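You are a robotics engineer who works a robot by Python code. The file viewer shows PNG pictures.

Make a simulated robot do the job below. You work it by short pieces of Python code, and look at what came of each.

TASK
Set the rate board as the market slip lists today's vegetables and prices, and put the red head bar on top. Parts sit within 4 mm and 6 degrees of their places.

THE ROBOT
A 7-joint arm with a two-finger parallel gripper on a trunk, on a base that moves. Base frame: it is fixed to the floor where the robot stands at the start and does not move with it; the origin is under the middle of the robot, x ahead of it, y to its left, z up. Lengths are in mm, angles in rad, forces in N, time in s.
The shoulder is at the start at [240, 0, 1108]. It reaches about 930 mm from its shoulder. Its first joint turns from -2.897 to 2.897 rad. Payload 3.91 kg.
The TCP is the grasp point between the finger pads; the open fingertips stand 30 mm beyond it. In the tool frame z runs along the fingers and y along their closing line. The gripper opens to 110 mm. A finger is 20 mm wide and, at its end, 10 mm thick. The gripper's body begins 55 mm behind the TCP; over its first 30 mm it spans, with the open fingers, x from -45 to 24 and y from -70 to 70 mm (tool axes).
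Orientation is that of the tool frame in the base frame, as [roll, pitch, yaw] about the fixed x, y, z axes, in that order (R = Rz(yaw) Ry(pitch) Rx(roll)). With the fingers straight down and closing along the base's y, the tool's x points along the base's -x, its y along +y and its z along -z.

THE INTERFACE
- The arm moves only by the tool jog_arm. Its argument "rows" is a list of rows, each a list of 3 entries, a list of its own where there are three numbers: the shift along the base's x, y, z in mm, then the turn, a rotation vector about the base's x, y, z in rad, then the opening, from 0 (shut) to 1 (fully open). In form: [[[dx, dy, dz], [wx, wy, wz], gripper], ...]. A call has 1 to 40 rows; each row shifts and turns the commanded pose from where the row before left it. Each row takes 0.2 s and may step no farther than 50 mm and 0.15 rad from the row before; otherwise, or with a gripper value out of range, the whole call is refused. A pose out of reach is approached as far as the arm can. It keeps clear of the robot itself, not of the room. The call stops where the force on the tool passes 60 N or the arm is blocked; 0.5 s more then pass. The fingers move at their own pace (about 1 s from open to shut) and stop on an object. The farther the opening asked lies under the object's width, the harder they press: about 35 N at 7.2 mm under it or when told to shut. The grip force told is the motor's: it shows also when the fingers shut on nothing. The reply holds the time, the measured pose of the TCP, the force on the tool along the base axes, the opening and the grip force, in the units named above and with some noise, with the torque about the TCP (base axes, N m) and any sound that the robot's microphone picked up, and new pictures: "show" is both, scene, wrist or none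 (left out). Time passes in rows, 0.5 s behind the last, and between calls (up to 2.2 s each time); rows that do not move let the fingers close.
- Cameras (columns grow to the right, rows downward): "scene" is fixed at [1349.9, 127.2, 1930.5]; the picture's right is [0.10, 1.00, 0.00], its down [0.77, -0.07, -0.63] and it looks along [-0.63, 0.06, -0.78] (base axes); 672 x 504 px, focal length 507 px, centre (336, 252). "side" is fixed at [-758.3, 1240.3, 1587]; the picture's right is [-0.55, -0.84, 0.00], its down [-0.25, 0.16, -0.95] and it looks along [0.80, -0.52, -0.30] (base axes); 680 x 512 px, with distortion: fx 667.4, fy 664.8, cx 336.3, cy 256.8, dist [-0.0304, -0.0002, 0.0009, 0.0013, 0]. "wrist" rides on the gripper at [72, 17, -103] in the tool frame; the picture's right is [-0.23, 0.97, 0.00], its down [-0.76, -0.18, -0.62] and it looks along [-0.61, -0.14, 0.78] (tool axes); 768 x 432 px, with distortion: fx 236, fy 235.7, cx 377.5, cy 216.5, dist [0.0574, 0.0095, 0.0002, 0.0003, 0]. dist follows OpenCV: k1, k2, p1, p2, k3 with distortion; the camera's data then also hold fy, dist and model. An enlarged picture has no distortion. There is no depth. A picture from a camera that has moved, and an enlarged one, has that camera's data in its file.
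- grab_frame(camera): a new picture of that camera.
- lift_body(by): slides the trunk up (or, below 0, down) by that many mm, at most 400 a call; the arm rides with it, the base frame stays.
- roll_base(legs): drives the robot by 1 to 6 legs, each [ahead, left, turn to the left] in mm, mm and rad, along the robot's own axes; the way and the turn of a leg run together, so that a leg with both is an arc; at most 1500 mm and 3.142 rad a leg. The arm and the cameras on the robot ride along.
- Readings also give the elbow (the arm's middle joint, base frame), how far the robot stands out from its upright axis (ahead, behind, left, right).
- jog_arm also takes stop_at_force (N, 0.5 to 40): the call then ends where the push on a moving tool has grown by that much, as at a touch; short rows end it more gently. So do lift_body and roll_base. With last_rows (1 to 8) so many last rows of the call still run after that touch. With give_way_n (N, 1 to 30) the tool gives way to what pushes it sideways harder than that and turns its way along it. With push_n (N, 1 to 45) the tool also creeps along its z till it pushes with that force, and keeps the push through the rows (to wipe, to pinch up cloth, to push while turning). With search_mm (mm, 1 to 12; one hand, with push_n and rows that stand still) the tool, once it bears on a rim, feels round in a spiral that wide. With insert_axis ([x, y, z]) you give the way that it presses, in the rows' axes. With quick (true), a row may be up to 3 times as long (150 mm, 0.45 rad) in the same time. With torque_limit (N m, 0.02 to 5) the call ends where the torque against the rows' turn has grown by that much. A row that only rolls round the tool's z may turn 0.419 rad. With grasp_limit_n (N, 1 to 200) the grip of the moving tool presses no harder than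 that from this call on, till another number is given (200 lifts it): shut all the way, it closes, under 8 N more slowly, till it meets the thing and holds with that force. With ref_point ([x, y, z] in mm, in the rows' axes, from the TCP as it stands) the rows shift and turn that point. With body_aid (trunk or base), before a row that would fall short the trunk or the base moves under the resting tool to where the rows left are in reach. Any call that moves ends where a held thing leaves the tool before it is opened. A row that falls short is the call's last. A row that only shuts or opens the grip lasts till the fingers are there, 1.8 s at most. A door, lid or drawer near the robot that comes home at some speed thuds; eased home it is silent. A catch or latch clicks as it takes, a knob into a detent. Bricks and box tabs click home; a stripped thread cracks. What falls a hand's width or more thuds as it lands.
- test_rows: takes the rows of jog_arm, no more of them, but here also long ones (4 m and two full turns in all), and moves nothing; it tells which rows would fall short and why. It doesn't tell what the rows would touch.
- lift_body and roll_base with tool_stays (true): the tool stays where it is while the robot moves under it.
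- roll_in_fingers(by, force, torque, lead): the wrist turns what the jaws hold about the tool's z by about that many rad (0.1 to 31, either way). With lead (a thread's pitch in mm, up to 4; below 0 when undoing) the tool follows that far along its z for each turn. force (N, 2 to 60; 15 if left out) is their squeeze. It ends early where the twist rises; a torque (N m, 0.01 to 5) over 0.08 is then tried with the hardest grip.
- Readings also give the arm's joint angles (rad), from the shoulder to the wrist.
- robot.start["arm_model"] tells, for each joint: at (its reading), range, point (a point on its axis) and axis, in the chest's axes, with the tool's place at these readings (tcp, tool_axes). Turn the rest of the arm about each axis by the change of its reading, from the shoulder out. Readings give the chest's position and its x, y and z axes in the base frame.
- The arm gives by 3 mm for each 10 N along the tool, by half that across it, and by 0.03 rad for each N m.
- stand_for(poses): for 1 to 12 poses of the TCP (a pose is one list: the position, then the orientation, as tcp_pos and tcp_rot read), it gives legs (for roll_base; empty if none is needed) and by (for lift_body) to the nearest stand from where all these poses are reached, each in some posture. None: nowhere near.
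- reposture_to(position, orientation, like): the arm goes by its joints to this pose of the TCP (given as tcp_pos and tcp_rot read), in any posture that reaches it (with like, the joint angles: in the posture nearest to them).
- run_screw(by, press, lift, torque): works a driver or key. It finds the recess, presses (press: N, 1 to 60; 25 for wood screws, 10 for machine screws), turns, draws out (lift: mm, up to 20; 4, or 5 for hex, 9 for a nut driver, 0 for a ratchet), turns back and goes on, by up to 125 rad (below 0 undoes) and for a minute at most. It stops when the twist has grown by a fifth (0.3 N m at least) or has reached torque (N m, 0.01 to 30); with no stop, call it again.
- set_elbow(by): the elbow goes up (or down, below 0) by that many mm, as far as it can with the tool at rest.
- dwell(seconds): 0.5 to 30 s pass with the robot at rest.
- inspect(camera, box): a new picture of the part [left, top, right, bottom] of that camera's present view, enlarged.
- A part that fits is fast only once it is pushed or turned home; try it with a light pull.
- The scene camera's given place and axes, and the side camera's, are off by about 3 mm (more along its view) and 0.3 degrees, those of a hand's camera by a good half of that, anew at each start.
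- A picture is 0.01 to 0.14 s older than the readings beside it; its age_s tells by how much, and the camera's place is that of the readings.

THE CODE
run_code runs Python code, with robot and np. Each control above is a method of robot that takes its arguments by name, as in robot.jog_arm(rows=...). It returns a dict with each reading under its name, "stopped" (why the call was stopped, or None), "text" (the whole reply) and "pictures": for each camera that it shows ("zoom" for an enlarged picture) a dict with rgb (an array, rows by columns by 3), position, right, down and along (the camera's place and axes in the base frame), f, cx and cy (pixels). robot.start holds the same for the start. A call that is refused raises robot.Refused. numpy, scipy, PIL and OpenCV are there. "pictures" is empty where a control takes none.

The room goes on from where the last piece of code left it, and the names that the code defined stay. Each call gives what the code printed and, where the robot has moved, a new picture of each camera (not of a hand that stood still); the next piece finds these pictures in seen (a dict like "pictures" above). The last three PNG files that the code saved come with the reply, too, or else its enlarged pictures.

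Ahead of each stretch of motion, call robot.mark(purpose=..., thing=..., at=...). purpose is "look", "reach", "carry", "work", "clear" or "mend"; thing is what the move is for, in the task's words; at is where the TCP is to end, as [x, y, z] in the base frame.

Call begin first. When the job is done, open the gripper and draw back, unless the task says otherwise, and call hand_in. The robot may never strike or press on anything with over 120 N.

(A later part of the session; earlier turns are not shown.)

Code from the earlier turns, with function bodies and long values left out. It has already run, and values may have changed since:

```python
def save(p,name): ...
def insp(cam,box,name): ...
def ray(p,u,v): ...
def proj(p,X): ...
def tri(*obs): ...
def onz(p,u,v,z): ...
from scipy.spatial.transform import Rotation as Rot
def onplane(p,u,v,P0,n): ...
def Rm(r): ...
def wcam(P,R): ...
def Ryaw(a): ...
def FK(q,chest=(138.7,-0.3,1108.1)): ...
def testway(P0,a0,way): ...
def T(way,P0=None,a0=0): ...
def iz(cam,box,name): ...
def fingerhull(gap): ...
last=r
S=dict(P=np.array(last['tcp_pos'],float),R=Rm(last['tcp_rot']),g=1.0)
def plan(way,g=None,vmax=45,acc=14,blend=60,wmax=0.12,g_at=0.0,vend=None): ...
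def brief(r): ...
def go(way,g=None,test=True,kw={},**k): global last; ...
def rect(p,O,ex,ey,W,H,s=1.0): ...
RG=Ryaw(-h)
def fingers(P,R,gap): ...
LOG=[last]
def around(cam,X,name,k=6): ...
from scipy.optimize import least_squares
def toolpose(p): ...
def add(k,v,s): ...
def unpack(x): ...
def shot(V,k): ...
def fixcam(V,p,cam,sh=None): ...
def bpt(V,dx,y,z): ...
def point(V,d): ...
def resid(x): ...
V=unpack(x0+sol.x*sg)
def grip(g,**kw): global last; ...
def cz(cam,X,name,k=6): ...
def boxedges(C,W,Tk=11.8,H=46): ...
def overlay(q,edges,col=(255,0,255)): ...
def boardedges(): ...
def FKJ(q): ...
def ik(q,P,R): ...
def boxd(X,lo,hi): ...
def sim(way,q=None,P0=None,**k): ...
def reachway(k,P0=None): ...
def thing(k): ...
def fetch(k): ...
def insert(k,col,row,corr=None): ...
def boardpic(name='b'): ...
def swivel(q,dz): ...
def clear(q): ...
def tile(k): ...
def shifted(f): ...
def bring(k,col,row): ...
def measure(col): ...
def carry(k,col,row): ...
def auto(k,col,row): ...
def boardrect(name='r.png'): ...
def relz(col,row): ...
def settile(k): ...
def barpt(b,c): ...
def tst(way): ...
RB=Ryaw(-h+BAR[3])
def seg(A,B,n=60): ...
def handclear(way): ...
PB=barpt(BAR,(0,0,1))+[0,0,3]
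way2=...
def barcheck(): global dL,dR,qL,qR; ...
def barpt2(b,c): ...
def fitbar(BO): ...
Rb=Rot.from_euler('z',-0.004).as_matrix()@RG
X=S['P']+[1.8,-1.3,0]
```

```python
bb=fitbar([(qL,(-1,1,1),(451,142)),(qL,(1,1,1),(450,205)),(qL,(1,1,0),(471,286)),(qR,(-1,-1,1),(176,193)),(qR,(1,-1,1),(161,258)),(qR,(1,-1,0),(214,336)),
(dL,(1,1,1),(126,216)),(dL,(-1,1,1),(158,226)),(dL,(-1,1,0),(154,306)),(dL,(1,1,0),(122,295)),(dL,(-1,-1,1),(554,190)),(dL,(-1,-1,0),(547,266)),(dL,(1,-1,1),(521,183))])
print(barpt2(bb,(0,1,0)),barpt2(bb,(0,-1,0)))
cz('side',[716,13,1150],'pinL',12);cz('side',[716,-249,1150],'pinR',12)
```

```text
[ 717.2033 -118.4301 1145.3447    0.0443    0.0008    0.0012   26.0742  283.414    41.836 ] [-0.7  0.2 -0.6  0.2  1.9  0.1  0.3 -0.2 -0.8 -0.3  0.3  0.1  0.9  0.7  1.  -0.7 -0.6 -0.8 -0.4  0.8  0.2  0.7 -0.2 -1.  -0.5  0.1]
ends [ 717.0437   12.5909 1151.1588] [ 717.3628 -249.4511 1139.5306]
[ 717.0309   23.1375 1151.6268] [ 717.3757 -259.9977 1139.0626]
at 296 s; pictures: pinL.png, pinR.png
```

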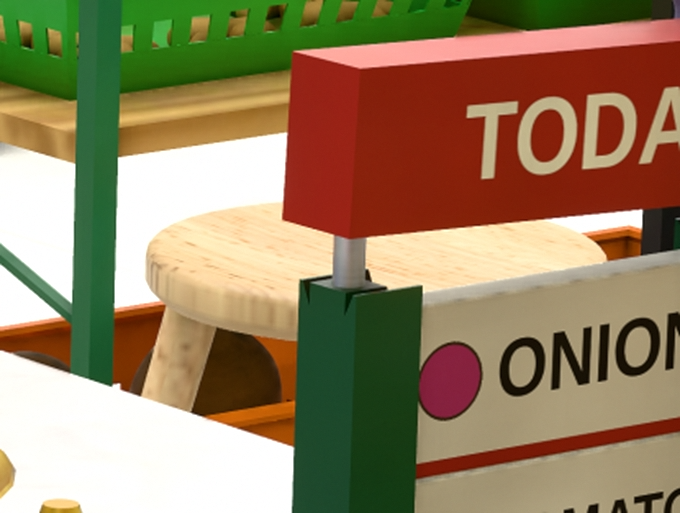

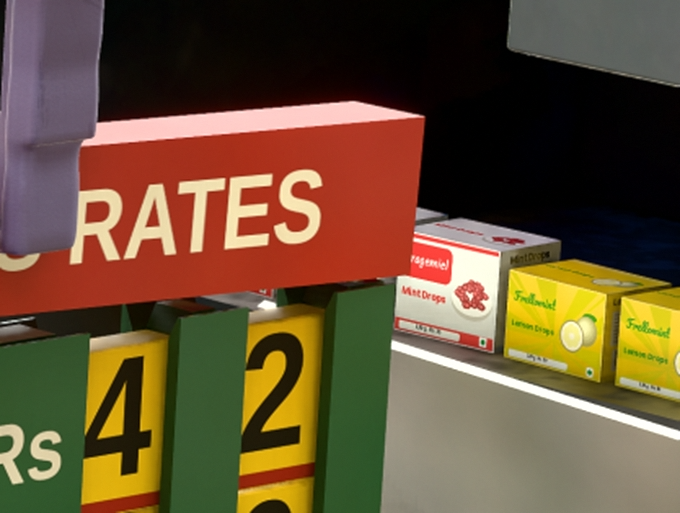

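```python
S.update(P=np.array([X[0],X[1],1191.5]),R=Rb)
robot.mark(purpose='work',thing='red head bar',at=[717.3,-116.6,1182.5])
Rl=Rot.from_rotvec([-0.043,0,0]).as_matrix()@Rb
P0=S['P'].copy()
go([(P0+[-1.2,0.5,0],Rb,0.5),(P0+[-1.2,2.5,-5.7],Rl,1),(P0+[-1.2,2.5,-9.7],Rl)],vmax=1.6,acc=1.6,wmax=0.012,kw=dict(stop_at_force=12));LOG.append(last)
barcheck()
```

```text
t 297.6 stop None P [716.8, -118.8, 1184.1] rot [-3.14, 0.042, 1.572] F [-0.1, 0.2, -0.5] T [0.09, 0.0, 0.02] gap 25.6 gf 34.5 q [1.141, 1.988, -1.356, 1.658, -1.164, 1.756, -0.977] elb [408.5, -281.5, 1316.6]
at 298 s; pictures: scene, wrist, side, sL.png, sR.png, dL.png
```

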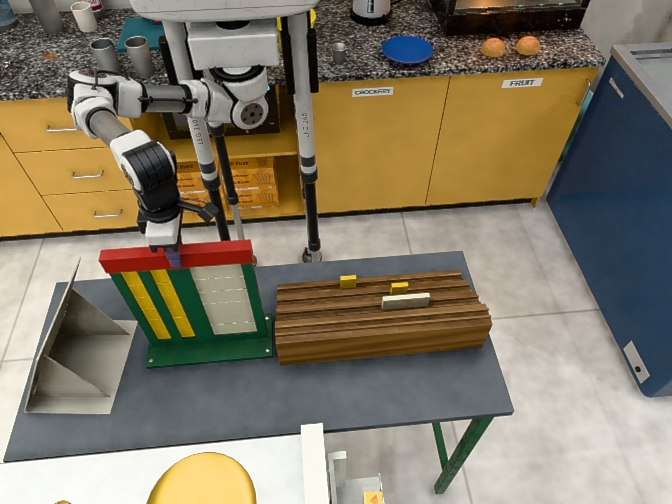

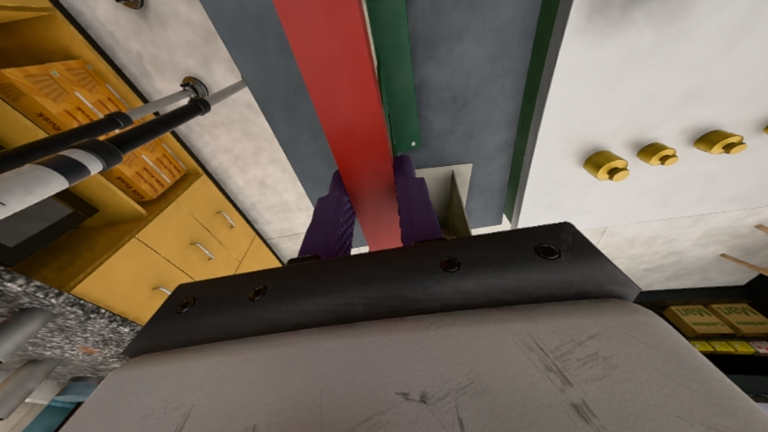

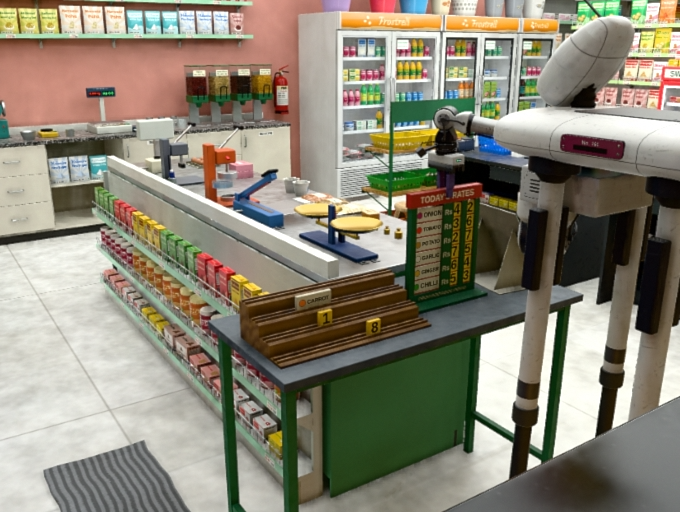

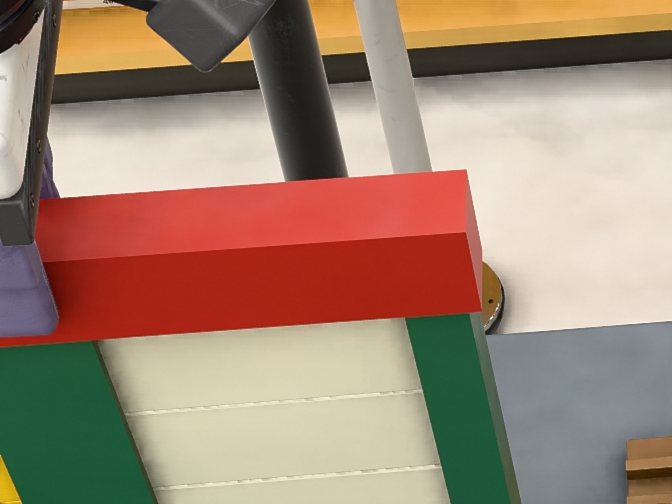

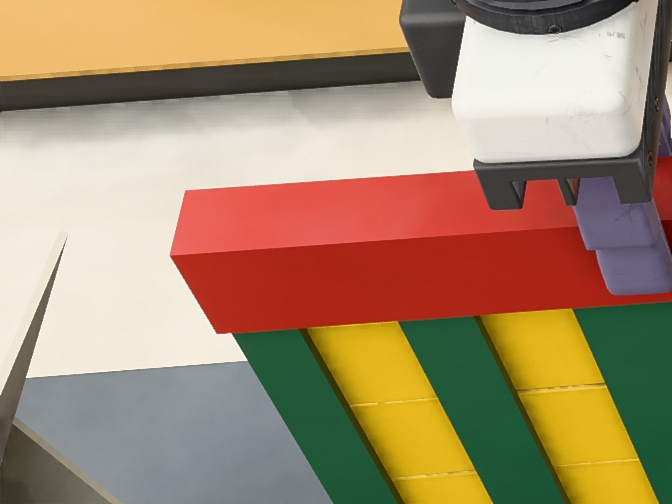

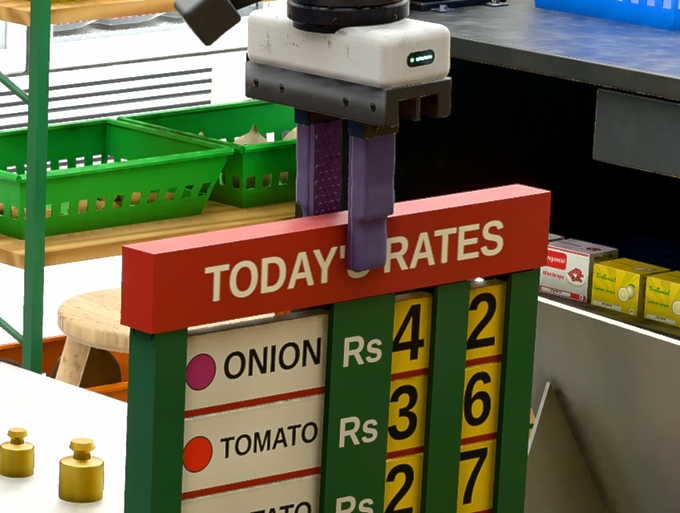

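```python
bb=fitbar([(qL,(-1,1,1),(467,169)),(qL,(1,1,1),(465,232)),(qL,(1,1,0),(482,312)),(qR,(-1,-1,1),(185,191)),(qR,(1,-1,1),(170,256)),(qR,(1,-1,0),(217,334)),
(dL,(1,1,1),(122,246)),(dL,(-1,1,1),(155,256)),(dL,(-1,1,0),(153,335)),(dL,(1,1,0),(121,324)),(dL,(-1,-1,1),(551,191)),(dL,(-1,-1,0),(547,266)),(dL,(1,-1,1),(518,184))])
```

```text
[ 716.2593 -117.7324 1137.6335   -0.0089    0.0033    0.0029   26.1264  283.4596   41.9166] [-0.7  0.2  0.8  0.1 -0.2 -0.4  0.6 -0.3 -0.2 -0.2 -0.3  0.6  0.6  0.4 -0.3 -0.8 -0.4 -0.5 -0.2  0.9  0.4  0.5  0.1 -0.4 -0.4 -0. ]
ends [ 715.8718   13.4118 1136.4686] [ 716.6468 -248.8767 1138.7983]
at 298 s; pictures: none, as the robot has not moved
```

```python
robot.mark(purpose='work',thing='red head bar',at=[float(v) for v in S['P']+[0,-0.3,-3.5]])
go([(S['P']+[0,-0.3,-3.5],Rot.from_rotvec([0.011,0,0]).as_matrix()@S['R'])],vmax=1.5,acc=1.5,wmax=0.012,kw=dict(stop_at_force=12))
robot.mark(purpose='clear',thing='red head bar',at=[640,-40,1275])
grip(0.42)
go([(S['P']+[0,1,65],RG,25),((640,-40,1275),RG)],vmax=35,acc=10)
barcheck();boardrect();fin=cz('side',[716,-118,1020],'final',4.0)
save(qL,'sL.png');save(qR,'sR.png');save(fin,'final.png')
```

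```text
t 298.4 stop None P [717.1, -118.4, 1182.9] rot [3.137, 0.036, 1.569] F [0.1, -0.5, 6.2] T [0.01, -0.09, 0.01] gap 25.6 gf 35.2 q [1.145, 1.983, -1.354, 1.662, -1.166, 1.749, -0.976] elb [407.2, -283.0, 1315.5]
t 299.6 stop None P [717.2, -118.4, 1182.9] rot [-3.141, 0.036, 1.57] F [0.6, 0.0, -0.2] T [0.02, -0.01, 0.0] gap 46.9 gf 0.0 q [1.145, 1.984, -1.354, 1.66, -1.164, 1.751, -0.976] elb [407.2, -283.0, 1315.5]
t 301.7 stop None P [639.6, -42.7, 1275.5] rot [3.138, 0.001, 1.567] F [0.4, -0.3, 0.5] T [0.03, 0.0, -0.02] gap 46.9 gf 0.0 q [1.169, 2.075, -1.091, 1.768, -0.955, 1.874, -0.742] elb [390.0, -270.6, 1351.4]
at 302 s; pictures: scene, wrist, side, sL.png, sR.png, final.png
```

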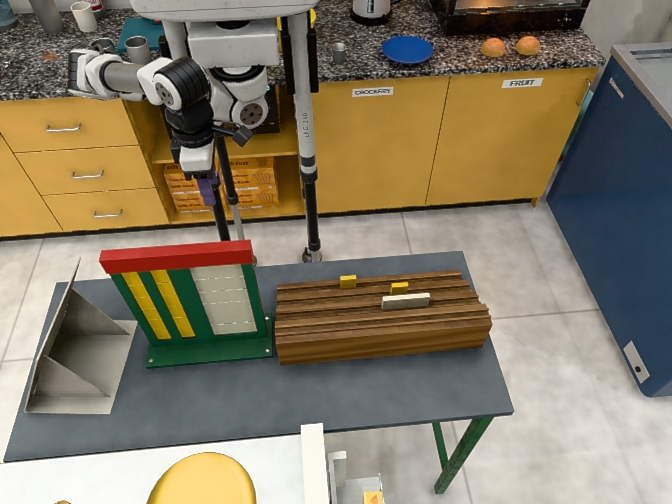

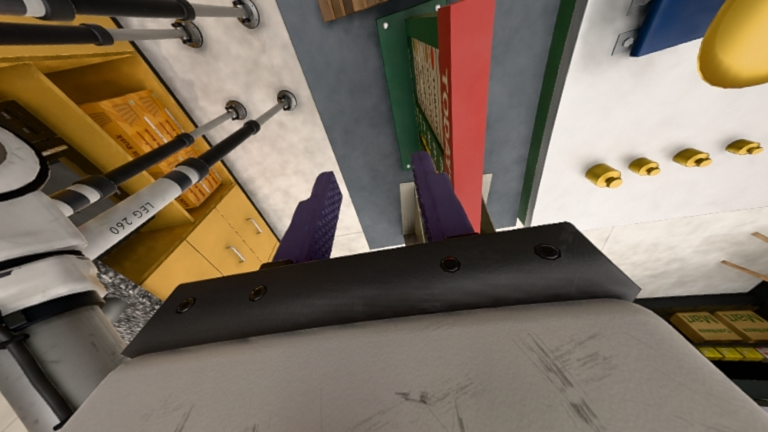

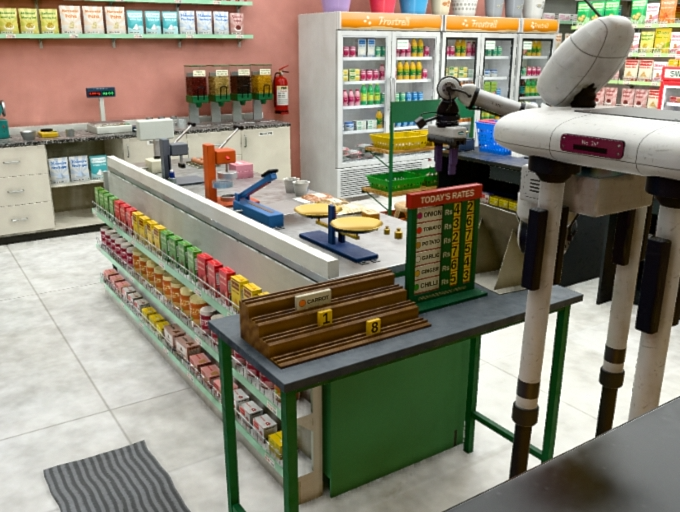

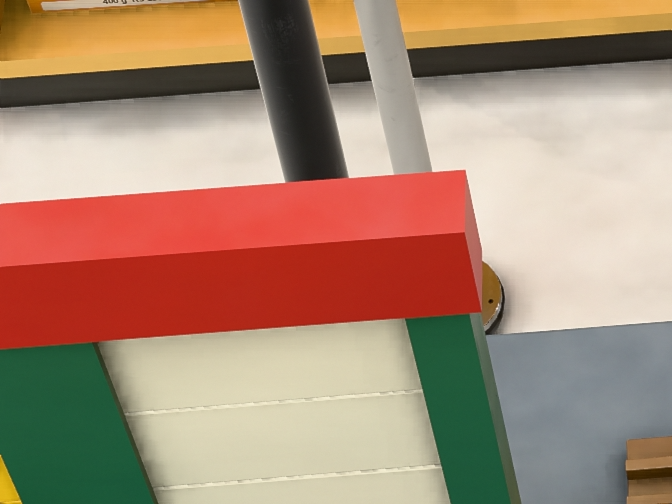

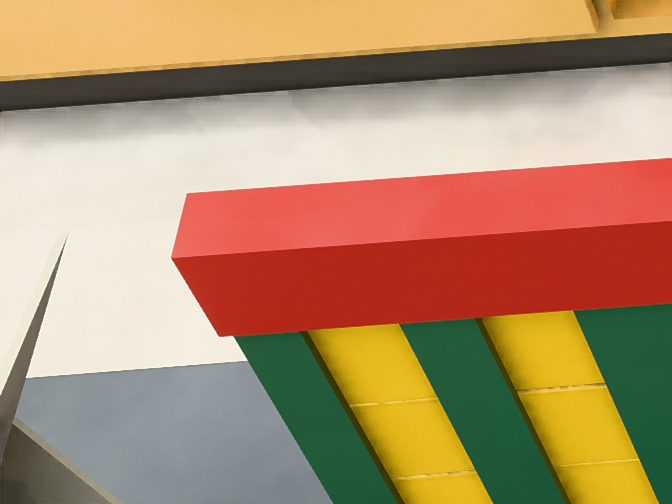

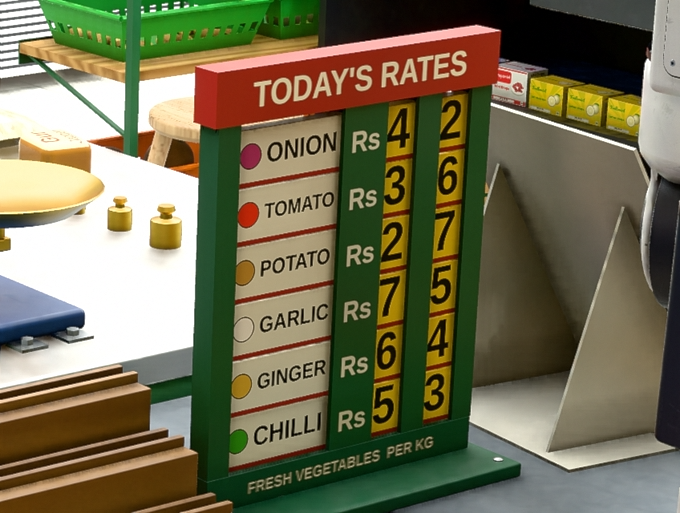

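View /workdir/runs/start0/dL.png

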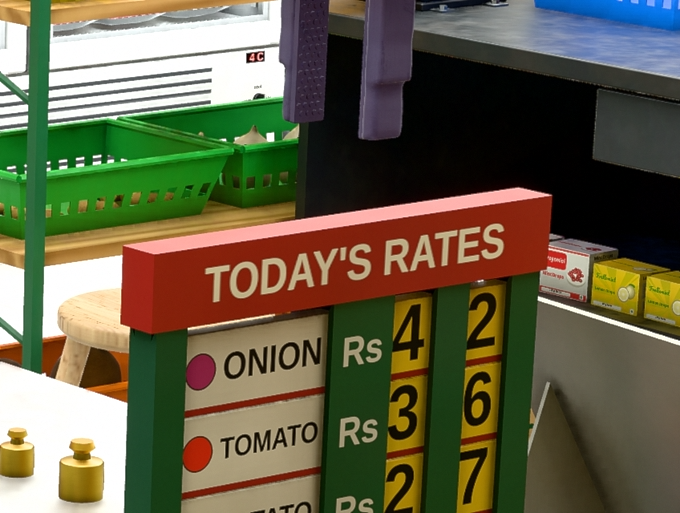

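View /workdir/runs/start0/r.png

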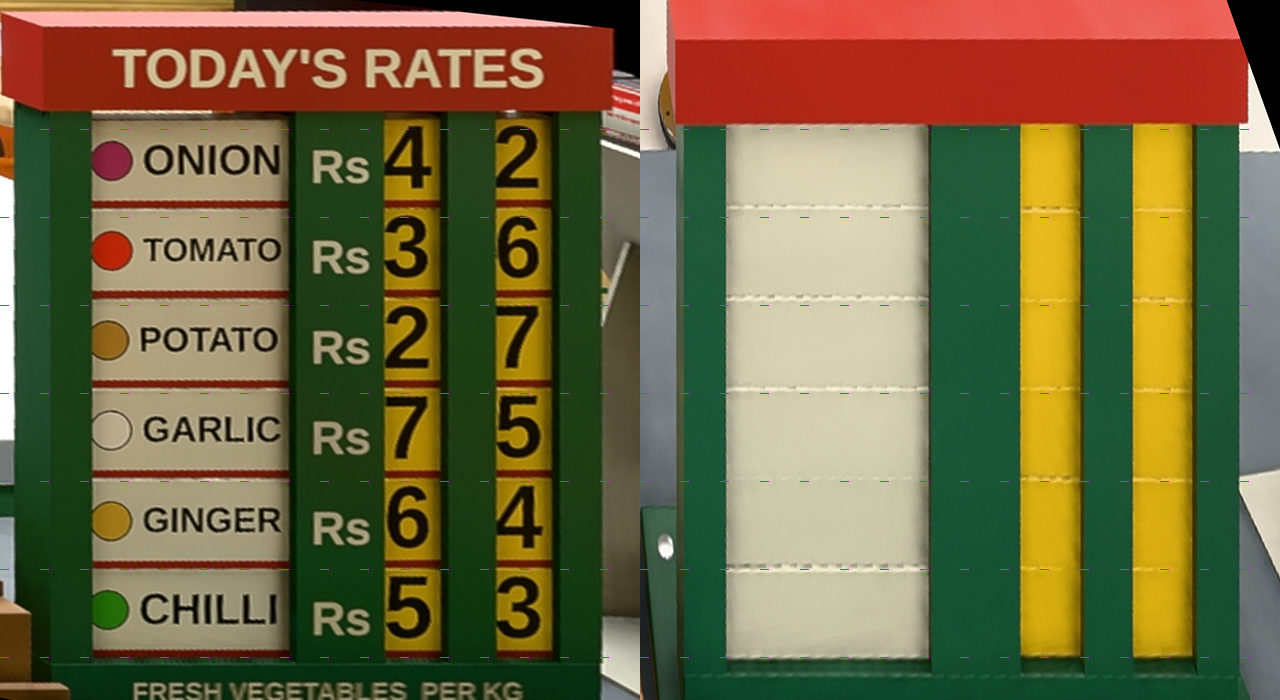

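```python
bb=fitbar([(qL,(-1,1,1),(466,170)),(qL,(1,1,1),(464,232)),(qL,(1,1,0),(482,313)),(qR,(-1,-1,1),(187,194)),(qR,(1,-1,1),(171,258)),(qR,(1,-1,0),(219,337)),
(dL,(1,1,1),(122,246)),(dL,(-1,1,1),(155,256)),(dL,(-1,1,0),(153,335)),(dL,(1,1,0),(121,324)),(dL,(-1,-1,1),(551,195)),(dL,(-1,-1,0),(548,270)),(dL,(1,-1,1),(518,188))])
```

```text
[ 716.2279 -117.7653 1136.5135   -0.002     0.0003    0.0007   26.0571  283.4612   42.0074] [-0.6 -0.   0.7  0.5 -0.4 -0.6  0.2 -0.3  0.3  0.4 -0.1  0.4  1.   0.3 -0.1 -0.8 -0.8 -0.3 -0.5  1.   1.2  0.2 -0.8 -0.6  0.5 -0.5]
ends [ 716.1413   13.3844 1136.2526] [ 716.3145 -248.915  1136.7743]
at 302 s; pictures: none, as the robot has not moved
```

Request:
hand_in()

```text
Handed in.
```

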